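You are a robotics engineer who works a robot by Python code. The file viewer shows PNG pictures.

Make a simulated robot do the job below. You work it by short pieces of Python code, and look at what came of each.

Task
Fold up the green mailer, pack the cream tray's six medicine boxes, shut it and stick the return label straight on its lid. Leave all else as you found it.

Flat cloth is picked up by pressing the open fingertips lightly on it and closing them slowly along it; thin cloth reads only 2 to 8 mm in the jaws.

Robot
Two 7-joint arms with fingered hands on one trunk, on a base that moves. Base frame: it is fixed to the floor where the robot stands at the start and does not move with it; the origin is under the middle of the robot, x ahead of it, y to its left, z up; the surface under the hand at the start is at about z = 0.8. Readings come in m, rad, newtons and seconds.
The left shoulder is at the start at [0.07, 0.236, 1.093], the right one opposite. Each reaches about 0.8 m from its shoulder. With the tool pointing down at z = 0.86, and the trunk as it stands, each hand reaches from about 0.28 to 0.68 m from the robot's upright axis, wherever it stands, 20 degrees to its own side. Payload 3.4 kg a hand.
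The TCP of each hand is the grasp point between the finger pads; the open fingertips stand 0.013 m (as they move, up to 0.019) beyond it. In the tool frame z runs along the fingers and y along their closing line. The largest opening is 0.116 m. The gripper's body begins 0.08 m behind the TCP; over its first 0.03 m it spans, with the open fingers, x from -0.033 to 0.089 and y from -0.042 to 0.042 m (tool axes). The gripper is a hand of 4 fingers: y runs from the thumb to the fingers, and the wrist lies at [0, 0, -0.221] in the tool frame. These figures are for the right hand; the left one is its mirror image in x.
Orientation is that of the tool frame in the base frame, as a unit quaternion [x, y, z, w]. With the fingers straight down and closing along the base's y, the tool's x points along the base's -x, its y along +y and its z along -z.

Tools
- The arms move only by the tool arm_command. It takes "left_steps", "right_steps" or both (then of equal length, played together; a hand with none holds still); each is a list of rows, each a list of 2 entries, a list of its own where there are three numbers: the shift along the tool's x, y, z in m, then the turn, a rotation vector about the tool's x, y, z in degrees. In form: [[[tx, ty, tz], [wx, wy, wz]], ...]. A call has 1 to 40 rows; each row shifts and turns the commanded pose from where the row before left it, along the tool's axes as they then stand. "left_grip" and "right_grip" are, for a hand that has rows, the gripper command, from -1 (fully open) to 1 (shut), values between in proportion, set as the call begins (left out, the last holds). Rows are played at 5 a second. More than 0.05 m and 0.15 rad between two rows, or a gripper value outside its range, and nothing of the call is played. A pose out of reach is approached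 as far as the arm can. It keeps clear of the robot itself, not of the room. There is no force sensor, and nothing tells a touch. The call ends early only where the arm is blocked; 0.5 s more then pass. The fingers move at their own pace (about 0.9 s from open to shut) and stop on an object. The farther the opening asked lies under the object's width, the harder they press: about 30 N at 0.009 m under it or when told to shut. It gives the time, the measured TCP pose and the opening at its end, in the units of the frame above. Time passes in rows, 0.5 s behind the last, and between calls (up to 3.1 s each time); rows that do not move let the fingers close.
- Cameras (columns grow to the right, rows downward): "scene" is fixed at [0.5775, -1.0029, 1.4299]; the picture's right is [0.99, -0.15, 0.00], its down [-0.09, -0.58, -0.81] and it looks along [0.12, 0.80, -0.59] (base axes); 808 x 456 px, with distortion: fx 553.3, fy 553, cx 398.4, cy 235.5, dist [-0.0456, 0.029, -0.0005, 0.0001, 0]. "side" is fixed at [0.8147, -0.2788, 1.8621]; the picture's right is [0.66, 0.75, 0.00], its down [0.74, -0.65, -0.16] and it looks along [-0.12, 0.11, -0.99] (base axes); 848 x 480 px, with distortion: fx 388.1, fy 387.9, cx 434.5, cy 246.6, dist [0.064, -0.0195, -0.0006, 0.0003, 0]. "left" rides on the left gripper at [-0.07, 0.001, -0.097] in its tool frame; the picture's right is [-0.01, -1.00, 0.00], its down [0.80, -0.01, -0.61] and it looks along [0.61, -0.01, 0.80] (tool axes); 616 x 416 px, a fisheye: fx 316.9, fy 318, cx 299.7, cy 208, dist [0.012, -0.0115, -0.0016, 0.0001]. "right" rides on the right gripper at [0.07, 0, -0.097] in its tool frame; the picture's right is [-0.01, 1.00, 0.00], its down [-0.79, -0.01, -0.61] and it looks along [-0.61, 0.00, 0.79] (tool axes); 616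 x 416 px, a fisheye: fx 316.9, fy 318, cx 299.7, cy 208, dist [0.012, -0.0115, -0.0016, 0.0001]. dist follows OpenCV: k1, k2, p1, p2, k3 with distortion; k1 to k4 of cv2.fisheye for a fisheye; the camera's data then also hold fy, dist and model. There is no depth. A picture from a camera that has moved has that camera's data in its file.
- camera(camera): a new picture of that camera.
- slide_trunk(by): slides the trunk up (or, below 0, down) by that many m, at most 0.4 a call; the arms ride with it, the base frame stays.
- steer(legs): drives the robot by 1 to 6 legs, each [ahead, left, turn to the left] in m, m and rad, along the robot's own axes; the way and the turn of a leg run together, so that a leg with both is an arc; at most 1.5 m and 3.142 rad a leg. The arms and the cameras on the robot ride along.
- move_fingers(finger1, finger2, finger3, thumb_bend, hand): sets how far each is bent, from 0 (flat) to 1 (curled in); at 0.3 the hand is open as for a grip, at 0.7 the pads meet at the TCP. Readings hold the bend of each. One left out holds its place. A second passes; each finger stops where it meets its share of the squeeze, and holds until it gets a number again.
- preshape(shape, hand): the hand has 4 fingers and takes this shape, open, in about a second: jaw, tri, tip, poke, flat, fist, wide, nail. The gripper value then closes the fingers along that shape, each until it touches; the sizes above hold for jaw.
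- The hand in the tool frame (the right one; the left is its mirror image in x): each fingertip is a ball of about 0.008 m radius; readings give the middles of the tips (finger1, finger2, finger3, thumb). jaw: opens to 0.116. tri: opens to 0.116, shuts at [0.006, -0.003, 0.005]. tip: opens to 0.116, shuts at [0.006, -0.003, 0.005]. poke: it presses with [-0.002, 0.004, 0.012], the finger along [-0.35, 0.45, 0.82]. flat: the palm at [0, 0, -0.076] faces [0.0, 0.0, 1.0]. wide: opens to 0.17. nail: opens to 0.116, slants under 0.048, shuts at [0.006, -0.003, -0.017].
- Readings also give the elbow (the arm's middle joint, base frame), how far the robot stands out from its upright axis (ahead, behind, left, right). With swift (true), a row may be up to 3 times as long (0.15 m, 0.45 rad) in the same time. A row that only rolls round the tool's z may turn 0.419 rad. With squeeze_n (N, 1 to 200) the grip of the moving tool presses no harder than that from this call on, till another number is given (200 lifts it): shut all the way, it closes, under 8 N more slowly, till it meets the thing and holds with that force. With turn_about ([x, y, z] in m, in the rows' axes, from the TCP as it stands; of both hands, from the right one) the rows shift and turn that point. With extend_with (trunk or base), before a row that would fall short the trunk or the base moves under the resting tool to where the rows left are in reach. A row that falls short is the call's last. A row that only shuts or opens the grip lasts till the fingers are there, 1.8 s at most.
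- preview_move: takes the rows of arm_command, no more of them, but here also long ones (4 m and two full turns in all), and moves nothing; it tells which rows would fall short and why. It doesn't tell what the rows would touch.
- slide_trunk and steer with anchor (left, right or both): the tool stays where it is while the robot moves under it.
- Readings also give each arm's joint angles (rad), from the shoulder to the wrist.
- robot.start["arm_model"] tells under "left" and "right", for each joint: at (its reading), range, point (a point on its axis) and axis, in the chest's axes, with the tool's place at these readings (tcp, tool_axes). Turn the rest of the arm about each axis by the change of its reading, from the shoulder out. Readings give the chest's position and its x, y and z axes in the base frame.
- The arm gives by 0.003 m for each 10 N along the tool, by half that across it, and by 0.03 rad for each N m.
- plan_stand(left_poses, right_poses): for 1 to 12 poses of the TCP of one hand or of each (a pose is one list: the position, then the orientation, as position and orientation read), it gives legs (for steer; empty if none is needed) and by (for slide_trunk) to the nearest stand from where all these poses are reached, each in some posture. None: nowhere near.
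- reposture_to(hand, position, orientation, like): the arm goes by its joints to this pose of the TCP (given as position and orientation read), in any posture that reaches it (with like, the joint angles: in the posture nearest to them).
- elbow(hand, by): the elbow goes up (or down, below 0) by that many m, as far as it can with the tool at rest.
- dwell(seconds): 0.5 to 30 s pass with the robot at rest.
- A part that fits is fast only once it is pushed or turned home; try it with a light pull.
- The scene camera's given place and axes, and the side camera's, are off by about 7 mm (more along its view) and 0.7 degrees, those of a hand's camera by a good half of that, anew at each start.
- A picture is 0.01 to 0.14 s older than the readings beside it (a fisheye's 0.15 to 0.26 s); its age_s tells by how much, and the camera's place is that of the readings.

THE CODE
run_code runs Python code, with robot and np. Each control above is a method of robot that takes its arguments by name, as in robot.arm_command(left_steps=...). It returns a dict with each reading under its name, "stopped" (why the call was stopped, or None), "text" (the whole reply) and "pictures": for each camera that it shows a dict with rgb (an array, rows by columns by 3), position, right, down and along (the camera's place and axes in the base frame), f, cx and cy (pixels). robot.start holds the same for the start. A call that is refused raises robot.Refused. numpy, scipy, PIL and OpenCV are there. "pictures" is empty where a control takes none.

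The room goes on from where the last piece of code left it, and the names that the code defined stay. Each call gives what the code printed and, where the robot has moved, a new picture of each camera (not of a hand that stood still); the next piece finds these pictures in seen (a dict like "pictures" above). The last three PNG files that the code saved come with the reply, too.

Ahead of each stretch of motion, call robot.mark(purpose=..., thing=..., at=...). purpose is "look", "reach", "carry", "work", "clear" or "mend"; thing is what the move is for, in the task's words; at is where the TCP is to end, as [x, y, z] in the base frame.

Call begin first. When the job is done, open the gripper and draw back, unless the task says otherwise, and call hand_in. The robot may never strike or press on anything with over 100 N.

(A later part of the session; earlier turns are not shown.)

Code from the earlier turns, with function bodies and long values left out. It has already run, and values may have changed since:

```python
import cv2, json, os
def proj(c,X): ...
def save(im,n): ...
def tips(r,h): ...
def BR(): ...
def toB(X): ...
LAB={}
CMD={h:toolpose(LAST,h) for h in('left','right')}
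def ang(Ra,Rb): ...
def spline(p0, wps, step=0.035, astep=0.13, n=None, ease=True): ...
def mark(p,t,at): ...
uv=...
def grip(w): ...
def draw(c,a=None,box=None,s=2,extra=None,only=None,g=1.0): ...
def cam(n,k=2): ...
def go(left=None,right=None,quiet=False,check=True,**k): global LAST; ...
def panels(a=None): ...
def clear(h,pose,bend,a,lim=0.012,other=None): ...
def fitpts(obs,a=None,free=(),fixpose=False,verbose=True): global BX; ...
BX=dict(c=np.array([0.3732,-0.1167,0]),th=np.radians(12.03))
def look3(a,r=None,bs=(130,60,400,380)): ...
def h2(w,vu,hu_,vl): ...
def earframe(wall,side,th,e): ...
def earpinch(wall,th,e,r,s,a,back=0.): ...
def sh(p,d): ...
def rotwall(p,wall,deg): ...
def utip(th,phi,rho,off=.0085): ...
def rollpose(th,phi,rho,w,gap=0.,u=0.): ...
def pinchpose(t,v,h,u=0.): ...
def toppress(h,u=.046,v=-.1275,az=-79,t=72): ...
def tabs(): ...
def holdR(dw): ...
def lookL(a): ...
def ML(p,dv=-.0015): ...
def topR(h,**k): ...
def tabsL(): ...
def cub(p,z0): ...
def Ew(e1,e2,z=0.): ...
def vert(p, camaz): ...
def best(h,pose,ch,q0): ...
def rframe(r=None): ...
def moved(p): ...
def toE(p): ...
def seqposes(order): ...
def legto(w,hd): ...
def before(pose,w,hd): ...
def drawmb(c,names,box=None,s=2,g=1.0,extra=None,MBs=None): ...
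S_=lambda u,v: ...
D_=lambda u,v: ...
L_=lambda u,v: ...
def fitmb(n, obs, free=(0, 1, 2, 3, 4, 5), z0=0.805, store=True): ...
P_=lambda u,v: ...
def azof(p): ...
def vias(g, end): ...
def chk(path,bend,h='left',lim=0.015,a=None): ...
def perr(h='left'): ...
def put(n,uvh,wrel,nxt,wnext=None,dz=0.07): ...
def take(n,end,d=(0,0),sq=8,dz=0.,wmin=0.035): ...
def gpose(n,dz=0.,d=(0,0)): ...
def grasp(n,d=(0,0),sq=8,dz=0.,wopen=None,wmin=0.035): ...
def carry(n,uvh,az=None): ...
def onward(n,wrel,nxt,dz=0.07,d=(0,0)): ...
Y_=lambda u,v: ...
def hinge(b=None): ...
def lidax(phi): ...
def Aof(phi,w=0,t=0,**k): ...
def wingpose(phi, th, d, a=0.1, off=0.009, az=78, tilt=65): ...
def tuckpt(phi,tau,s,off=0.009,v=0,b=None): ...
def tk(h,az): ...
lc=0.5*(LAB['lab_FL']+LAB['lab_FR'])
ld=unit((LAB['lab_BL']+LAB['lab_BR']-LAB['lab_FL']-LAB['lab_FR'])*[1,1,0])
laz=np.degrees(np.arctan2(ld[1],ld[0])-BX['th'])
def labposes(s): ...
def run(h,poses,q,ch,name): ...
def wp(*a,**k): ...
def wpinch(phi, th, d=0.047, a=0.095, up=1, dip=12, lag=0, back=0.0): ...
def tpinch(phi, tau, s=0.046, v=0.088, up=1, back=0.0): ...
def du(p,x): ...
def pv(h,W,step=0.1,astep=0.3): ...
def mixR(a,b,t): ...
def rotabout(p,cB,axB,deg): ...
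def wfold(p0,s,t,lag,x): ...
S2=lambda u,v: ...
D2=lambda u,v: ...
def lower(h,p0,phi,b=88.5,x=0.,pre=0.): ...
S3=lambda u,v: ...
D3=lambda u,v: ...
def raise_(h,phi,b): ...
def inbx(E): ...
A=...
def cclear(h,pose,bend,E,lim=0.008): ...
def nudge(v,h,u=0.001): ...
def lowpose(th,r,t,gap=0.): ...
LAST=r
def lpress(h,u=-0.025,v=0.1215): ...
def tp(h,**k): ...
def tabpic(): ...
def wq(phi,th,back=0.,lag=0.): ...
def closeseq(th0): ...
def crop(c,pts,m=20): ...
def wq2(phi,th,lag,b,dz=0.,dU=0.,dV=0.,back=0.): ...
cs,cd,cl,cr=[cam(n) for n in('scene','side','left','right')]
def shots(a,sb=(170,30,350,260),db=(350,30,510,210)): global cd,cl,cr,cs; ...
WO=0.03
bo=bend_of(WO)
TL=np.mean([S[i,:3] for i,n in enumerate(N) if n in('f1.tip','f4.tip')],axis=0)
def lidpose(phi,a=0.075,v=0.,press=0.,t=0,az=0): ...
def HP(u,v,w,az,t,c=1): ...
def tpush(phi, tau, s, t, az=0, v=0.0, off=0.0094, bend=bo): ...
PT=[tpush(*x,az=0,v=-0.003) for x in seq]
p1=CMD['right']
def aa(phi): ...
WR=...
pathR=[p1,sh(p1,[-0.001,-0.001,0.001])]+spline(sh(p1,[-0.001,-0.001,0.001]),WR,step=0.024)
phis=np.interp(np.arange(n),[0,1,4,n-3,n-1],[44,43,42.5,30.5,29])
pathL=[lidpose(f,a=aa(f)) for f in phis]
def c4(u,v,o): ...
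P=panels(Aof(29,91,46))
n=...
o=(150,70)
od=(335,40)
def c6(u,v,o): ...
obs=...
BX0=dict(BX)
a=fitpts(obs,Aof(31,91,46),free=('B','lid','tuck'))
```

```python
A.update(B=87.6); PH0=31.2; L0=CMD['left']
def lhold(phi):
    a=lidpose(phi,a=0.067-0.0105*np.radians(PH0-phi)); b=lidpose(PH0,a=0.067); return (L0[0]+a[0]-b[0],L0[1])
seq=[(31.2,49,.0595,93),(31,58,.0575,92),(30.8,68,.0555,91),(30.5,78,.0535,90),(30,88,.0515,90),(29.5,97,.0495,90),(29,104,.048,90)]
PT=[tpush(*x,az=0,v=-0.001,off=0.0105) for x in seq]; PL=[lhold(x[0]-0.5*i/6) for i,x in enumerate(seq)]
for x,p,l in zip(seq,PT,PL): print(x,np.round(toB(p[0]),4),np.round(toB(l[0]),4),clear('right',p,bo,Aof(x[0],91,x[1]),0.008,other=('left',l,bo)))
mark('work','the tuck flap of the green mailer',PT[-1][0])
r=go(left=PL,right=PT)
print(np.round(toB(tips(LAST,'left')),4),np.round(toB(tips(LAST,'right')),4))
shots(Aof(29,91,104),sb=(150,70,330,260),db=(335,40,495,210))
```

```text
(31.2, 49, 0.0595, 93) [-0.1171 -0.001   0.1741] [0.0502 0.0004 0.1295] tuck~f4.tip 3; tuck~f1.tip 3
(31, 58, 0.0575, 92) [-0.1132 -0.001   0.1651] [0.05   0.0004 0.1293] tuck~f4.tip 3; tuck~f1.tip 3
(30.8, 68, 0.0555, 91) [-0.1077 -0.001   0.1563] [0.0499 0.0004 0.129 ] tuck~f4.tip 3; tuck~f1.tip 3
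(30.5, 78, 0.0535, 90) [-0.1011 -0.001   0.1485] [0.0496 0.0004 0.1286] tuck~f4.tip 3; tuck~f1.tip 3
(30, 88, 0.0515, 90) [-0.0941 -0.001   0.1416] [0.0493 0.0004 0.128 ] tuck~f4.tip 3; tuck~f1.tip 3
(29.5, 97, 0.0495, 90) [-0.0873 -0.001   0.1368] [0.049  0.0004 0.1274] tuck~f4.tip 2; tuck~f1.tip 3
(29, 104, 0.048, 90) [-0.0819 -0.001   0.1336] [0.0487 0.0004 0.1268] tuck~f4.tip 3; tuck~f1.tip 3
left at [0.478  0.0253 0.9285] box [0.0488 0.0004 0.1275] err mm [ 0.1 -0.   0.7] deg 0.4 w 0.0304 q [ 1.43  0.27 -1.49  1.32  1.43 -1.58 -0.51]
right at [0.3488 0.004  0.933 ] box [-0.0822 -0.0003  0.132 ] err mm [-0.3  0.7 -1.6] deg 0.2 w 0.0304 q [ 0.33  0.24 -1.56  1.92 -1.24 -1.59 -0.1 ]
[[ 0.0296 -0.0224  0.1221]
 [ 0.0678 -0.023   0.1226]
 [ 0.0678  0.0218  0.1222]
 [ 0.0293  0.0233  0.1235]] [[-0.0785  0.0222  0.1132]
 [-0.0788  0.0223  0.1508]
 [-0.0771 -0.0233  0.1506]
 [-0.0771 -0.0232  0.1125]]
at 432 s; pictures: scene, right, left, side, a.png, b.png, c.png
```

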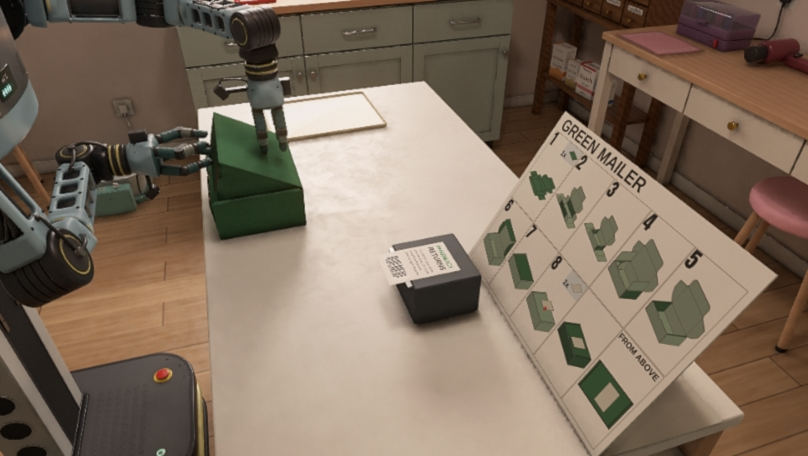

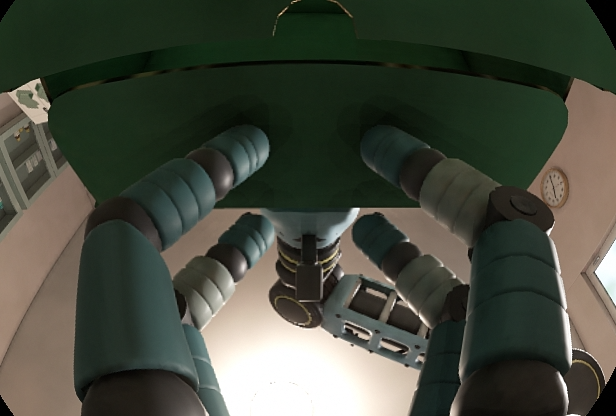

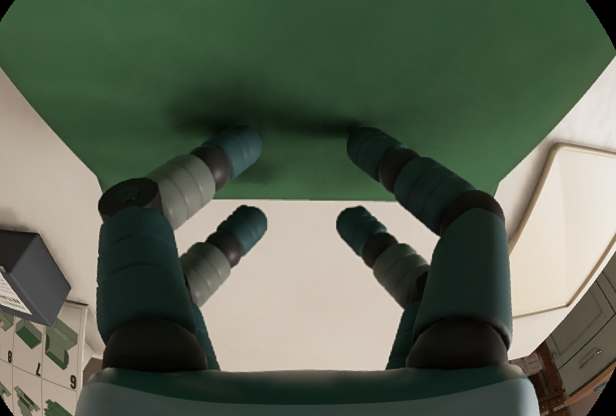

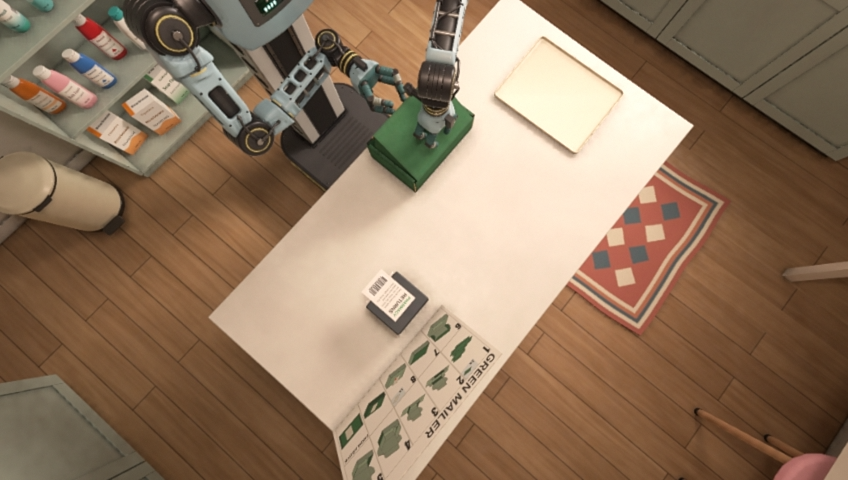

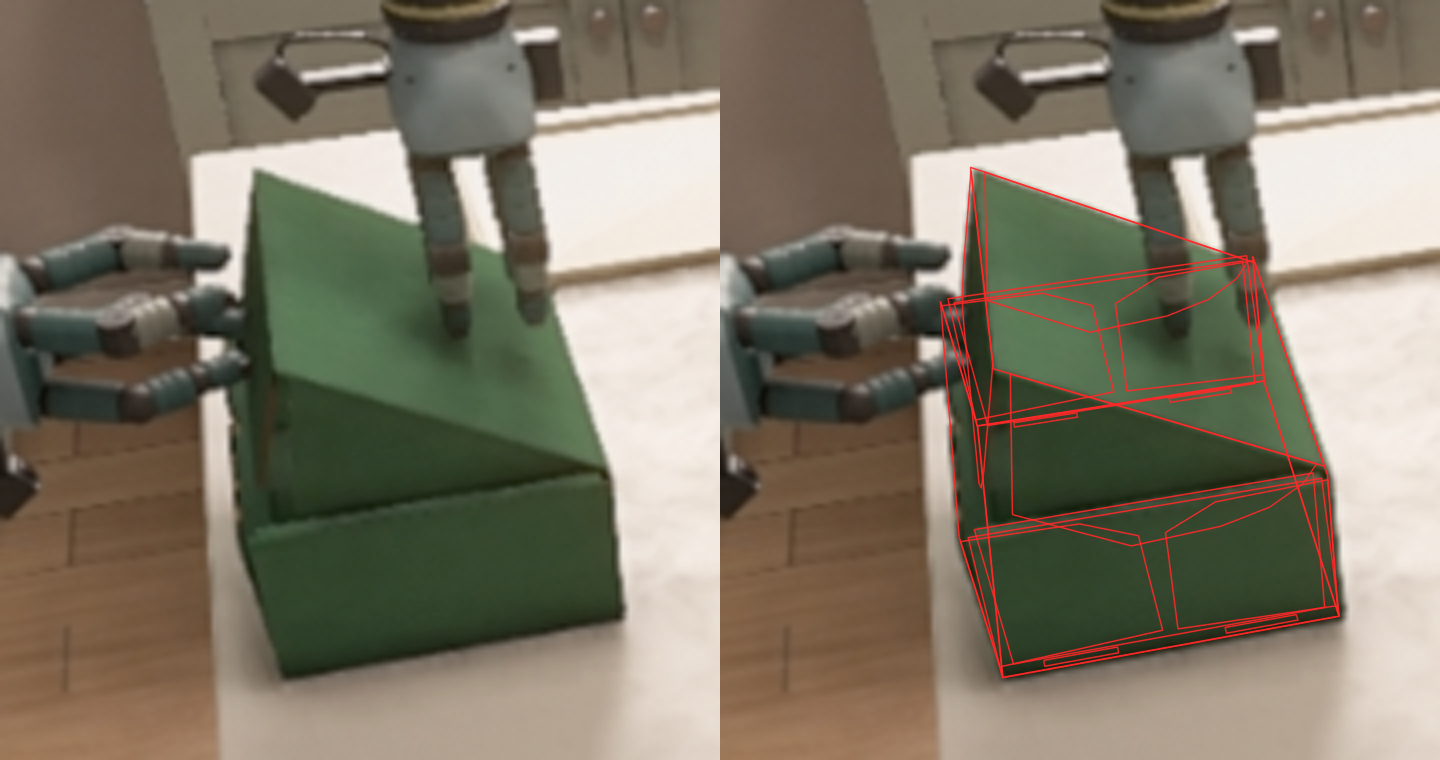

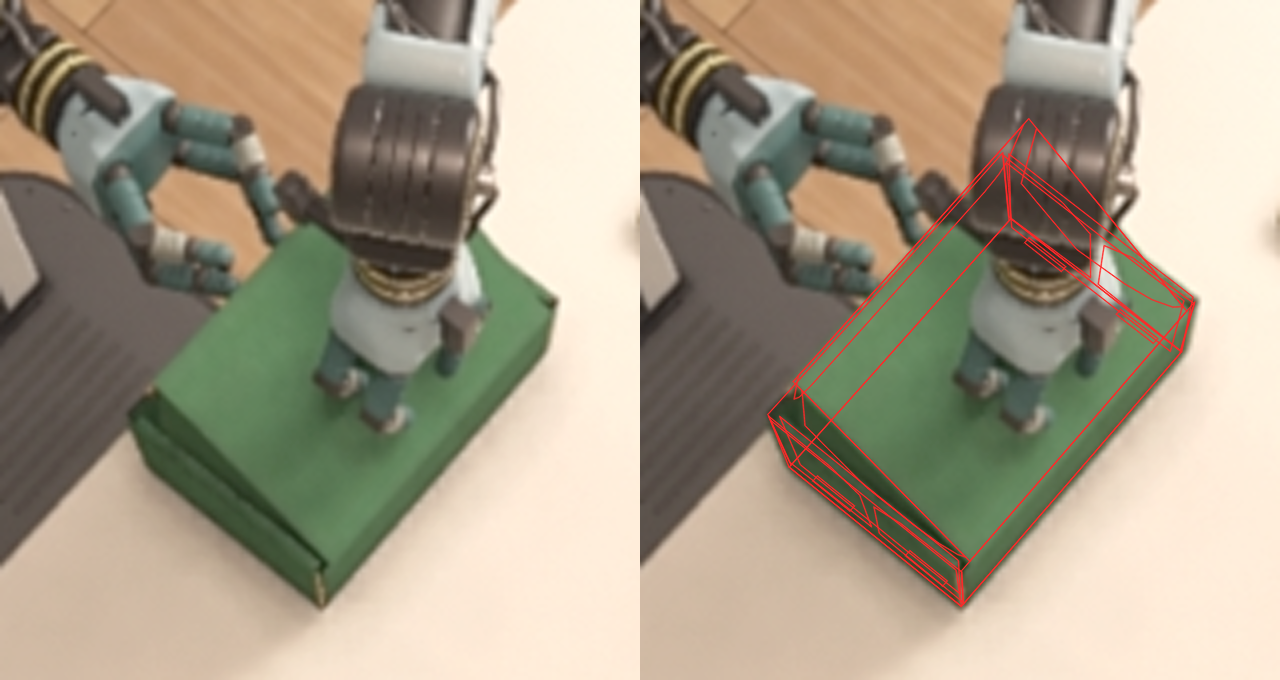

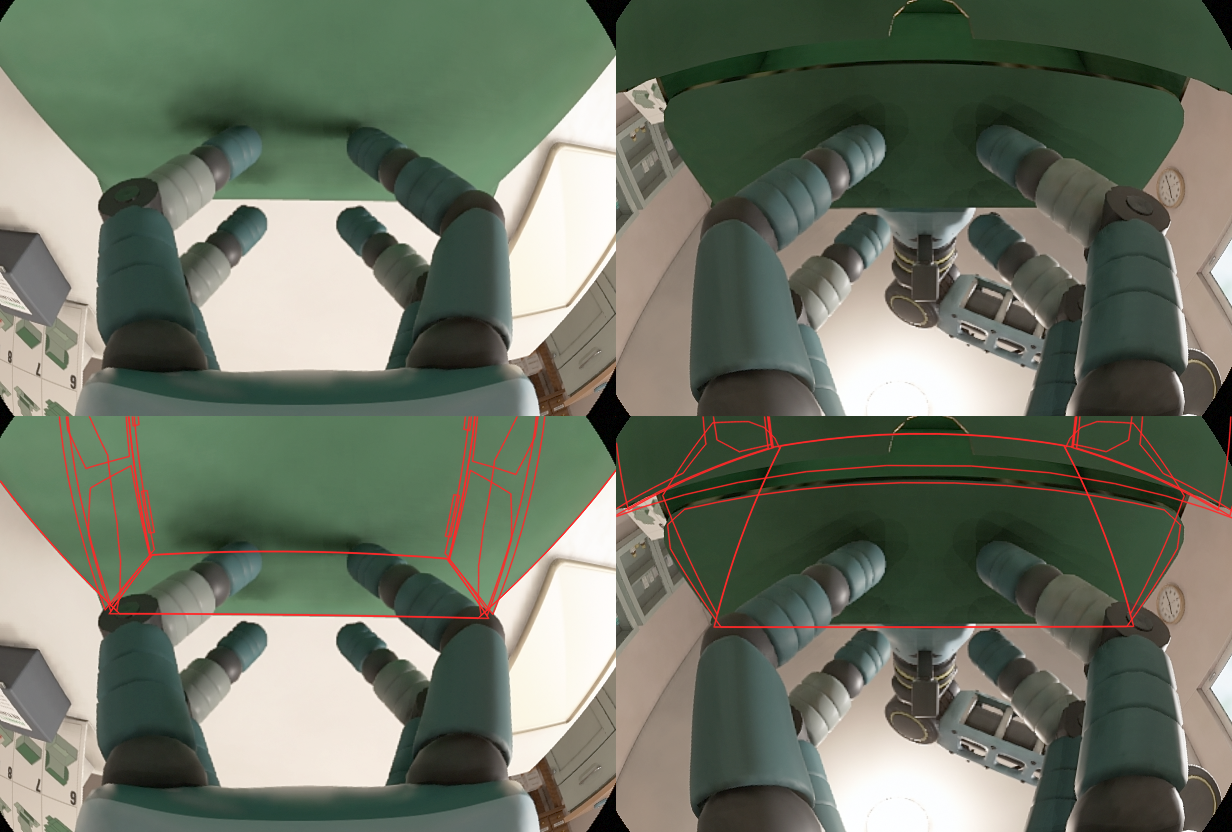

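```python
seq=[(27.2,104.5,.048,90),(25.3,104.5,.0472,90),(23.5,104,.0462,90),(22,103,.045,90)]
PT=[tpush(*x,az=0,v=-0.001,off=0.0105) for x in seq]; PT=[sh(p,[0,0,0.001]) for p in PT]; PL=[lhold(x[0]-0.8) for x in seq]
for x,p,l in zip(seq,PT,PL): print(x,np.round(toB(p[0]),4),np.round(toB(l[0]),4),clear('right',p,bo,Aof(x[0],91,x[1]),0.008,other=('left',l,bo)))
mark('work','the lid and tuck flap of the green mailer',PT[-1][0])
r=go(left=PL,right=PT)
print(np.round(toB(tips(LAST,'left')),4),np.round(toB(tips(LAST,'right')),4))
shots(Aof(22,91,103),sb=(150,70,330,260),db=(335,40,495,210))
```

```text
(27.2, 104.5, 0.048, 90) [-0.0824 -0.001   0.1294] [0.0476 0.0004 0.1246] tuck~f1.tip 3; tuck~f4.tip 3
(25.3, 104.5, 0.0472, 90) [-0.0831 -0.001   0.1248] [0.0467 0.0004 0.1226] tuck~f1.tip 3; tuck~f4.tip 3
(23.5, 104, 0.0462, 90) [-0.084  -0.001   0.1208] [0.0459 0.0004 0.1207] tuck~f4.tip 3; tuck~f1.tip 3
(22, 103, 0.045, 90) [-0.085 -0.001  0.118] [0.0453 0.0004 0.1191] tuck~f4.tip 3; tuck~f1.tip 3
left at [0.4753 0.0261 0.9217] box [0.0462 0.0016 0.1207] err mm [1.  1.2 1.6] deg 0.5 w 0.0289 q [ 1.41  0.27 -1.49  1.34  1.42 -1.58 -0.5 ]
right at [0.346  0.0043 0.9189] box [-0.0849  0.0004  0.1179] err mm [ 0.2  1.4 -0.1] deg 0.3 w 0.0308 q [ 0.32  0.24 -1.57  1.87 -1.25 -1.58 -0.05]
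[[ 0.0278 -0.0215  0.1169]
 [ 0.0652 -0.0218  0.1157]
 [ 0.0653  0.023   0.1154]
 [ 0.0285  0.0235  0.1155]] [[-0.0797  0.0236  0.0994]
 [-0.0815  0.0231  0.1367]
 [-0.0797 -0.0225  0.1364]
 [-0.0811 -0.0228  0.0984]]
at 434 s; pictures: scene, right, left, side, a.png, b.png, c.png
```

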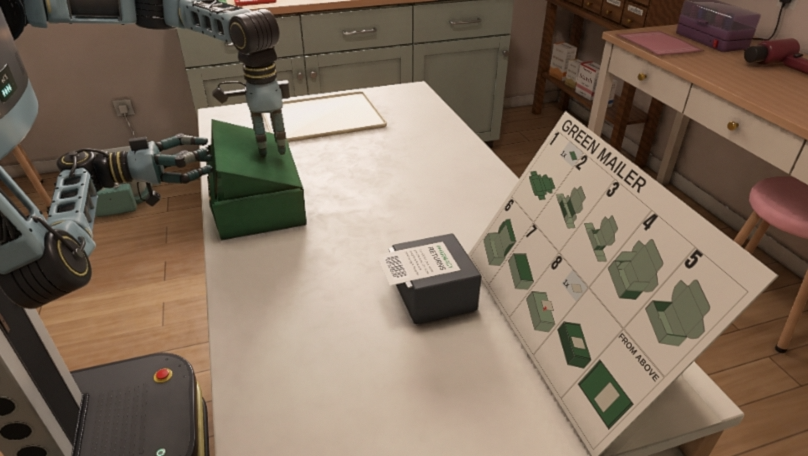

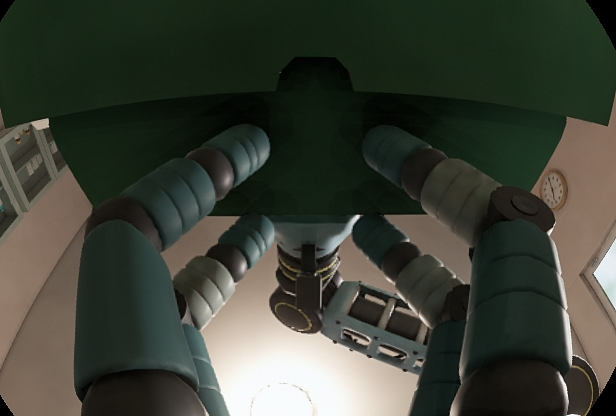

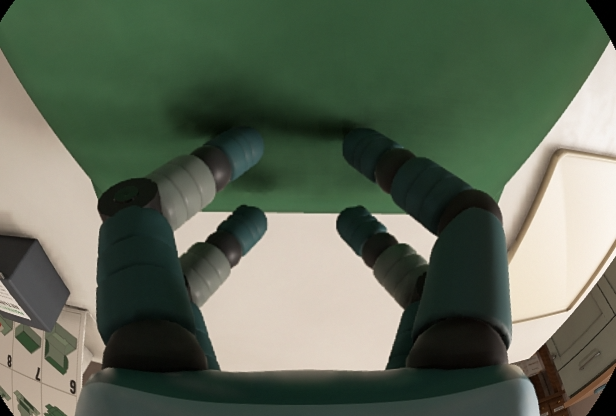

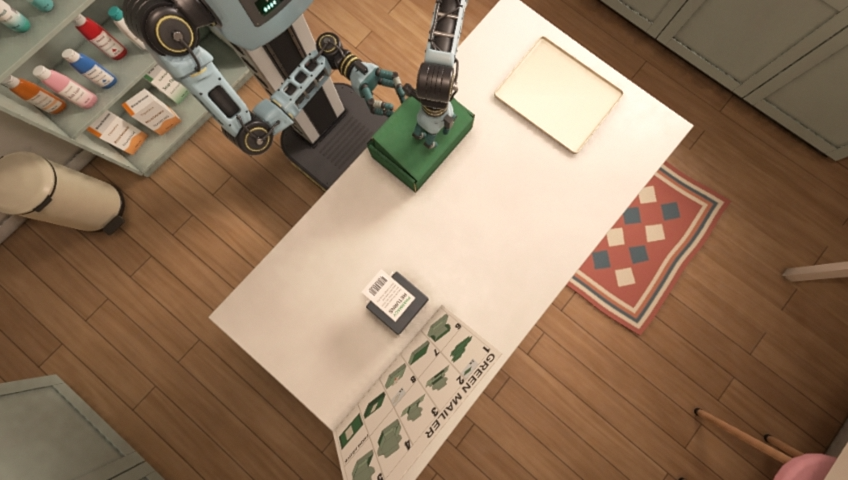

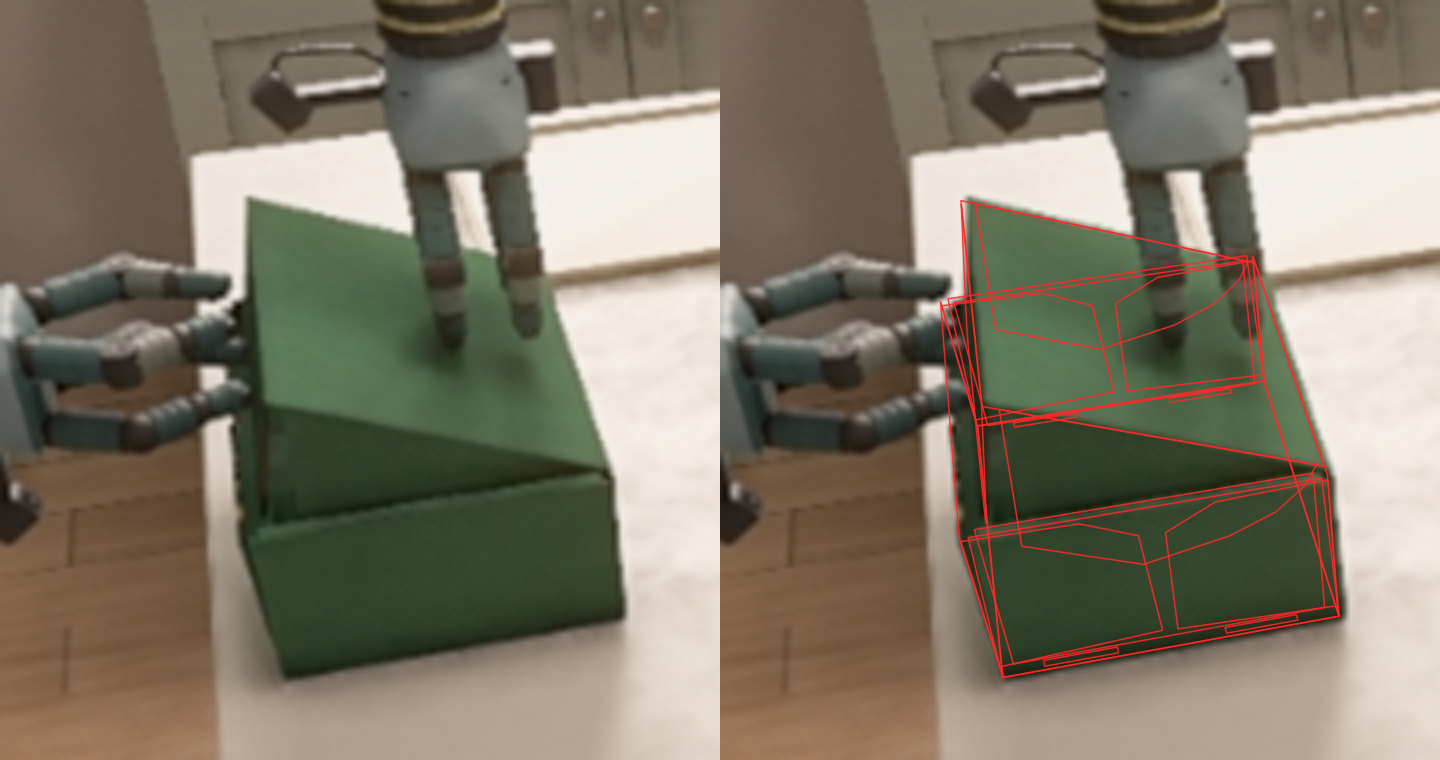

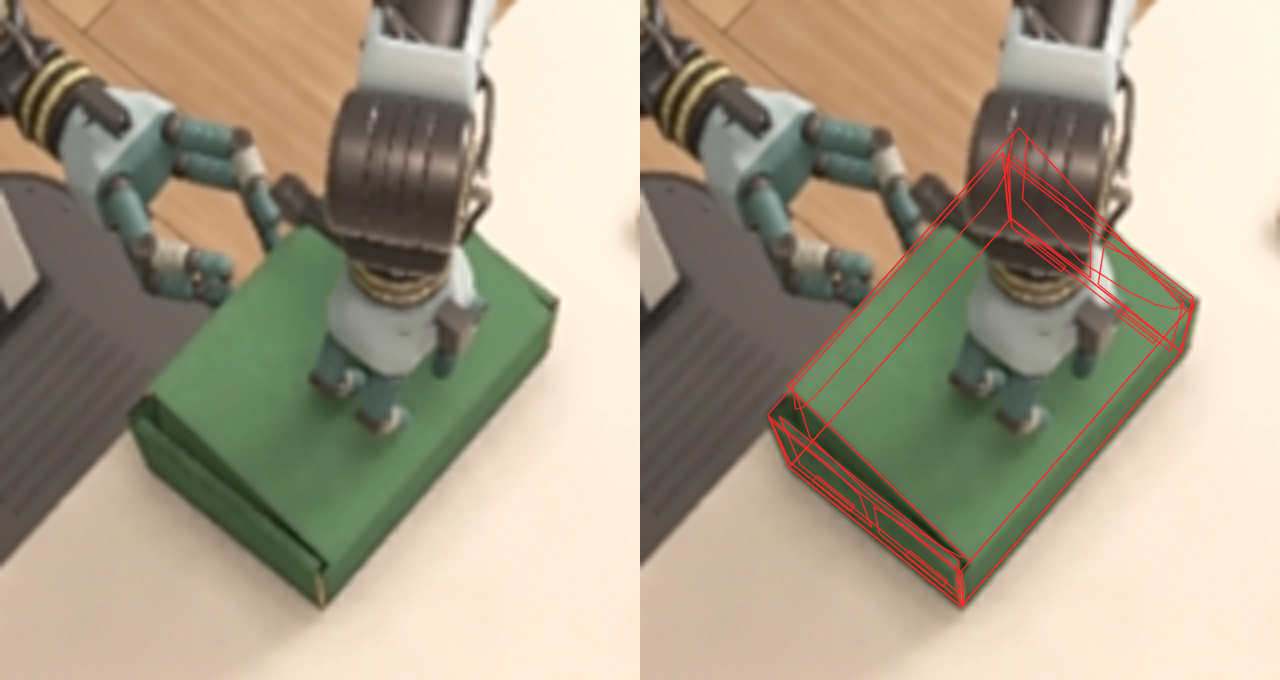

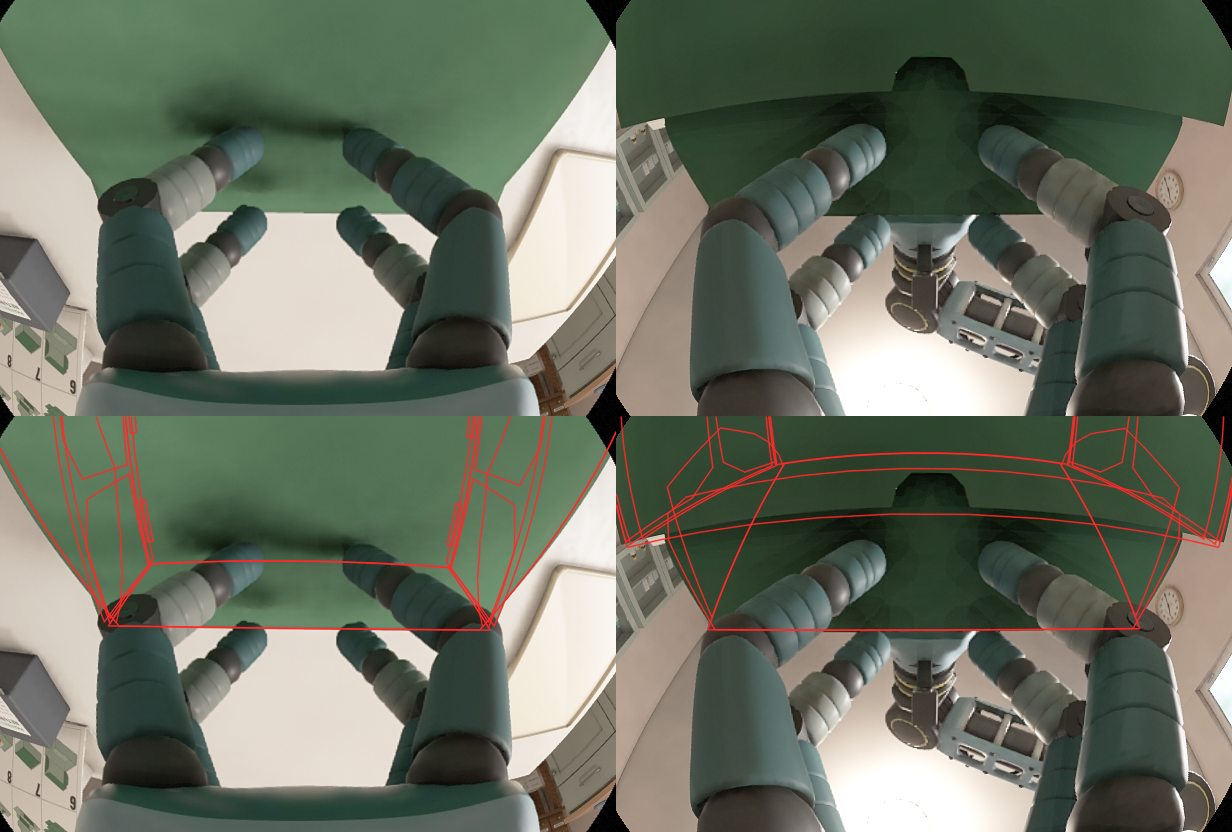

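```python
L1=CMD['left']; 
def lhold2(phi,t):
    a=lidpose(phi,a=0.0652-0.0105*np.radians(21.2-phi-t),t=t); b=lidpose(21.2,a=0.0652); return (L1[0]+a[0]-b[0],a[1])
print(np.degrees(ang(L1[1],lidpose(21.2)[1])))
PL=[lhold2(f,t) for f,t in((20.5,0.3),(18,1),(14.5,2),(10.5,3.5),(6.5,5),(3,6),(0.5,7),(-1,7))]
p1=CMD['right']
PT=[sh(p1,d) for d in([-0.006,0,0.0],[-0.016,0,0.001],[-0.028,-0.002,0.003],[-0.038,-0.006,0.006],[-0.043,-0.012,0.009])]
for l in PL: print(np.round(toB(l[0]+l[1]@TL),4))
mark('work','the lid of the green mailer',PL[-1][0])
r=go(left=PL,right=PT)
print(np.round(toB(tips(LAST,'left')),4))
shots(Aof(0,91,92),sb=(160,100,330,260),db=(335,60,495,210))
```

```text
0.008213266279696778
[0.0259 0.0004 0.1136]
[0.0249 0.0004 0.1109]
[0.0237 0.0004 0.1072]
[0.0226 0.0004 0.1029]
[0.0217 0.0004 0.0985]
[0.0213 0.0004 0.0947]
[0.021  0.0004 0.0919]
[0.0211 0.0004 0.0903]
left at [0.4703 0.0244 0.8992] box [0.041  0.0007 0.0982] err mm [1.7 0.3 0.8] deg 0.4 w 0.0309 q [ 1.38  0.33 -1.54  1.5   1.29 -1.48 -0.39]
right at [ 0.3056 -0.0135  0.9273] box [-0.1276 -0.0108  0.1263] err mm [ 0.5  2.2 -0.7] deg 0.2 w 0.0292 q [ 0.27  0.29 -1.65  1.98 -1.33 -1.67 -0.09]
[[ 0.0231 -0.0228  0.0912]
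 [ 0.0604 -0.0227  0.0956]
 [ 0.0606  0.0221  0.0953]
 [ 0.0231  0.0241  0.0907]]
at 436 s; pictures: scene, right, left, side, a.png, b.png, c.png
```

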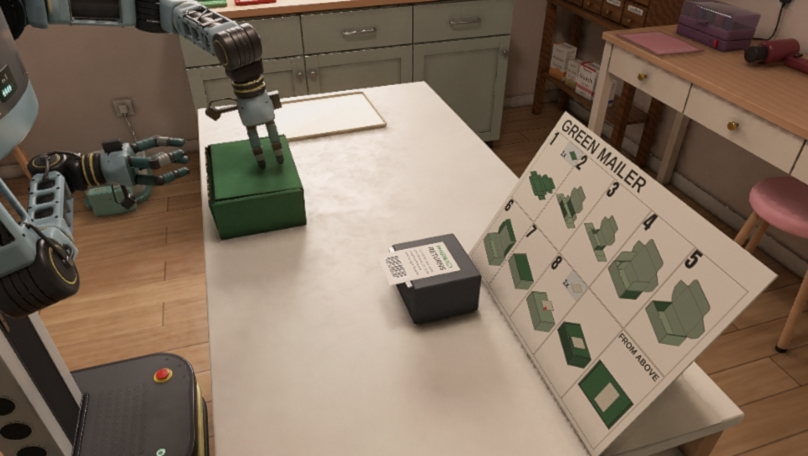

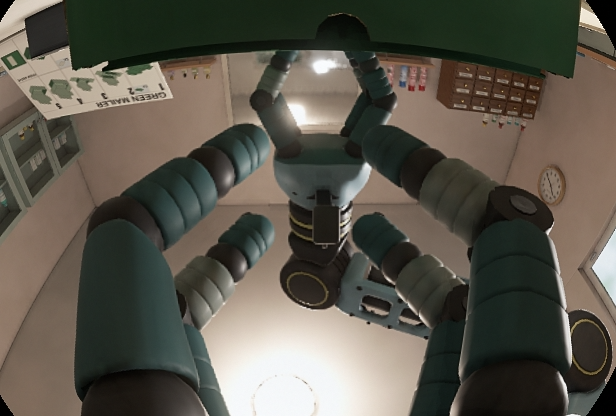

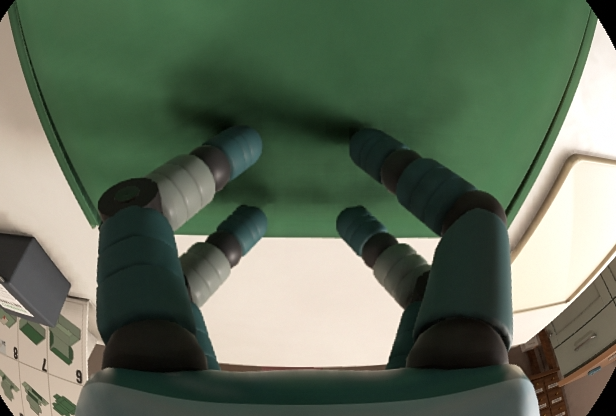

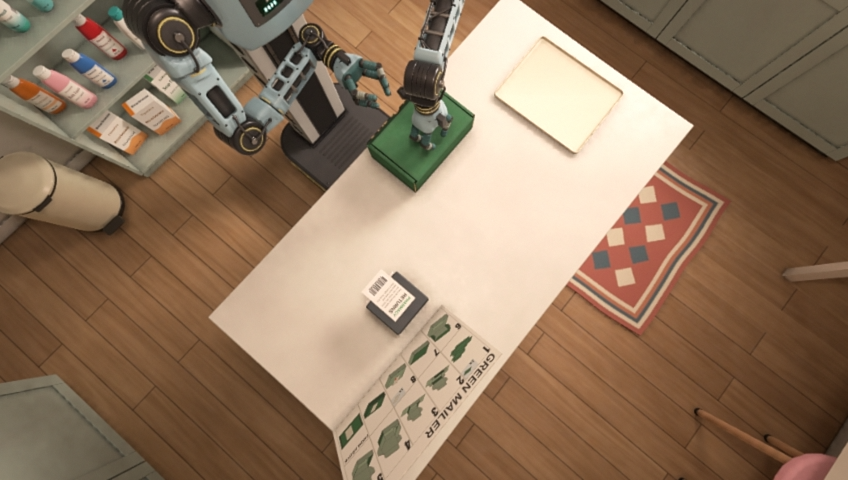

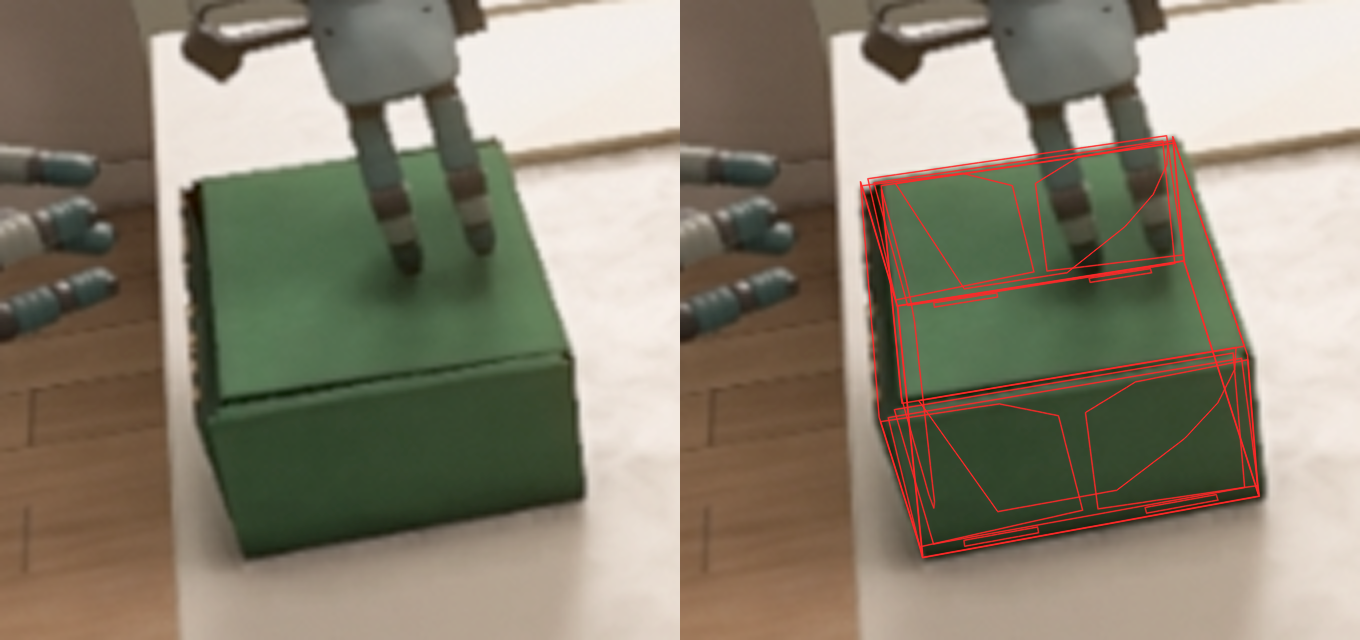

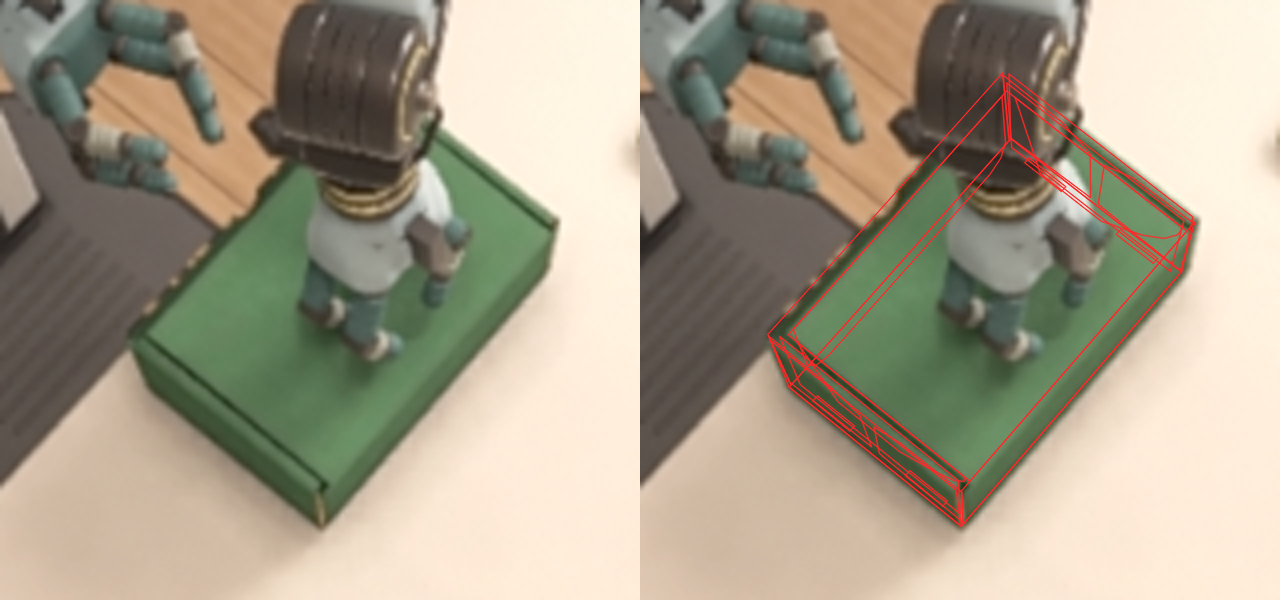

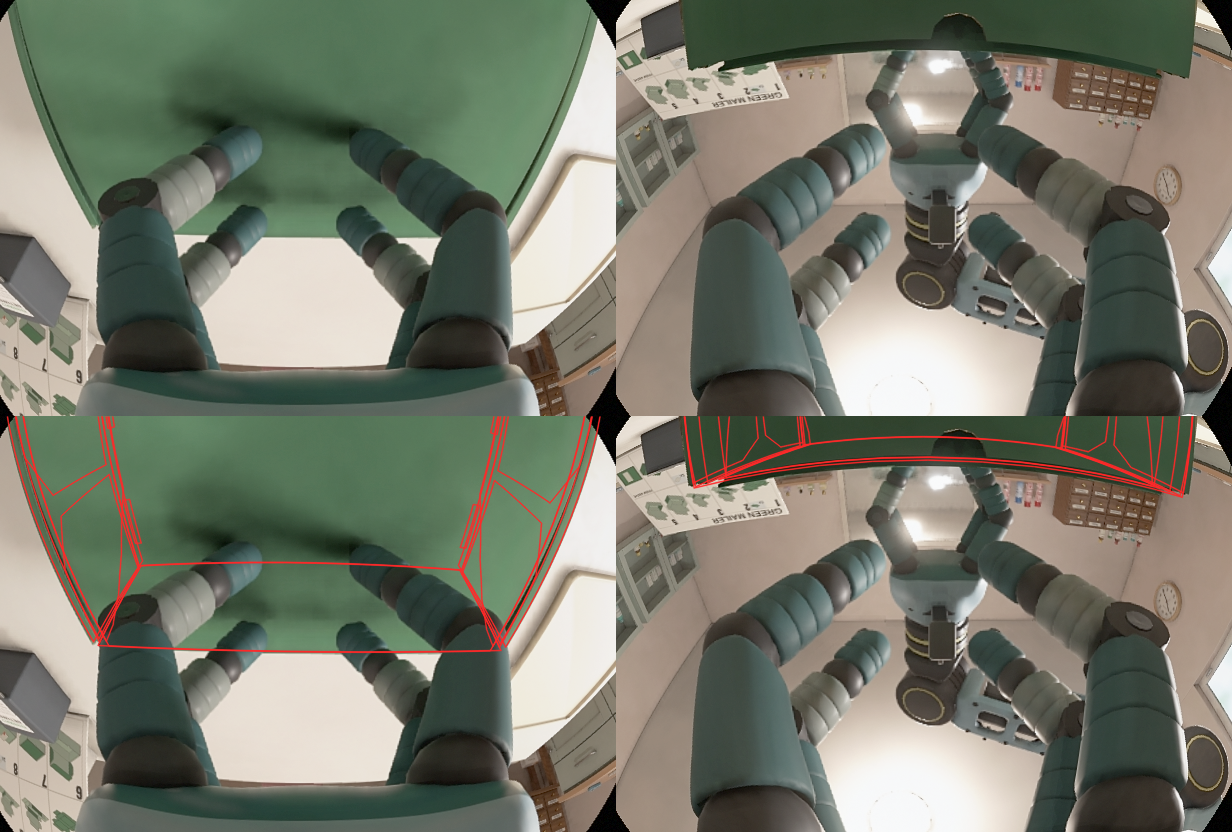

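```python
print(np.round(LAB,4),np.round(toB(LAB),4),np.round(toB(lc),4),ld,laz)
uv=proj(cs,LAB); print(uv); uv2=proj(cd,LAB); print(uv2)
def drawp(c,X,box,s,g=1.):
    im=draw(c,None,box,s,g=g); 
    for Q in X:
        Q=np.asarray(Q)
        for i in range(len(Q)):
            u=(proj(c,np.linspace(Q[i],Q[(i+1)%len(Q)],10))-box[:2]+.5)*s-.5
            cv2.polylines(im,[np.round(u*8).astype(np.int32)],False,(255,40,40),1,cv2.LINE_AA,3)
    return im
cs,cd=cam('scene',4),cam('side',4)
save(np.hstack([draw(cs,None,(375,225,490,330),6),drawp(cs,[LAB],(375,225,490,330),6)]),'a.png')
save(np.hstack([draw(cd,None,(355,262,435,342),8),drawp(cd,[LAB],(355,262,435,342),8)]),'b.png')
save(draw(cs,None,(470,190,660,440),5),'c.png')
```

```text
Traceback (most recent call last):
  File "code187", line 1, in <module>
    print(np.round(LAB,4),np.round(toB(LAB),4),np.round(toB(lc),4),ld,laz)
          ~~~~~~~~^^^^^^^
TypeError: unsupported operand type(s) for *: 'dict' and 'float'
at 436 s; pictures: none, as the robot has not moved
```

```python
print({k:np.round(v,4) for k,v in LAB.items()},np.round(toB(lc),4),ld,laz)
LQ=np.array(list(LAB.values())); 
cen=LQ.mean(0); LQ=LQ[np.argsort(np.arctan2(*(LQ-cen)[:,[1,0]].T))]
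print(np.round(toB(LQ),4))
def drawp(c,X,box,s,g=1.):
    im=draw(c,None,box,s,g=g); 
    for Q in X:
        Q=np.asarray(Q)
        for i in range(len(Q)):
            u=(proj(c,np.linspace(Q[i],Q[(i+1)%len(Q)],10))-box[:2]+.5)*s-.5
            cv2.polylines(im,[np.round(u*8).astype(np.int32)],False,(255,40,40),1,cv2.LINE_AA,3)
    return im
cs,cd=cam('scene',4),cam('side',4)
save(np.hstack([draw(cs,None,(375,225,490,330),6),drawp(cs,[LQ],(375,225,490,330),6)]),'a.png')
save(np.hstack([draw(cd,None,(355,262,435,342),8),drawp(cd,[LQ],(355,262,435,342),8)]),'b.png')
save(draw(cs,None,(470,190,660,440),5),'c.png')
```

```text
{'lab_FL': array([ 0.6472, -0.3053,  0.8755]), 'lab_FR': array([ 0.6586, -0.3814,  0.876 ]), 'lab_BL': array([ 0.7604, -0.2885,  0.8773]), 'lab_BR': array([ 0.7718, -0.365 ,  0.8772]), 'pr_BL': array([ 0.7842, -0.2646,  0.8739]), 'pr_BR': array([ 0.8012, -0.3803,  0.8743]), 'pr_FL': array([ 0.6775, -0.2816,  0.8748]), 'pr_FR': array([ 0.6949, -0.3956,  0.8757])} [ 0.1636 -0.3911  0.0748] [0.98939887 0.14522357 0.        ] 0.9157858264857546
[[ 0.1632 -0.4296  0.075 ]
 [ 0.1969 -0.4493  0.0747]
 [ 0.2776 -0.4312  0.0762]
 [ 0.3043 -0.4509  0.0733]
 [ 0.3057 -0.334   0.0729]
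 [ 0.2784 -0.3538  0.0763]
 [ 0.1976 -0.334   0.0738]
 [ 0.164  -0.3527  0.0745]]
at 436 s; pictures: a.png, b.png, c.png
```

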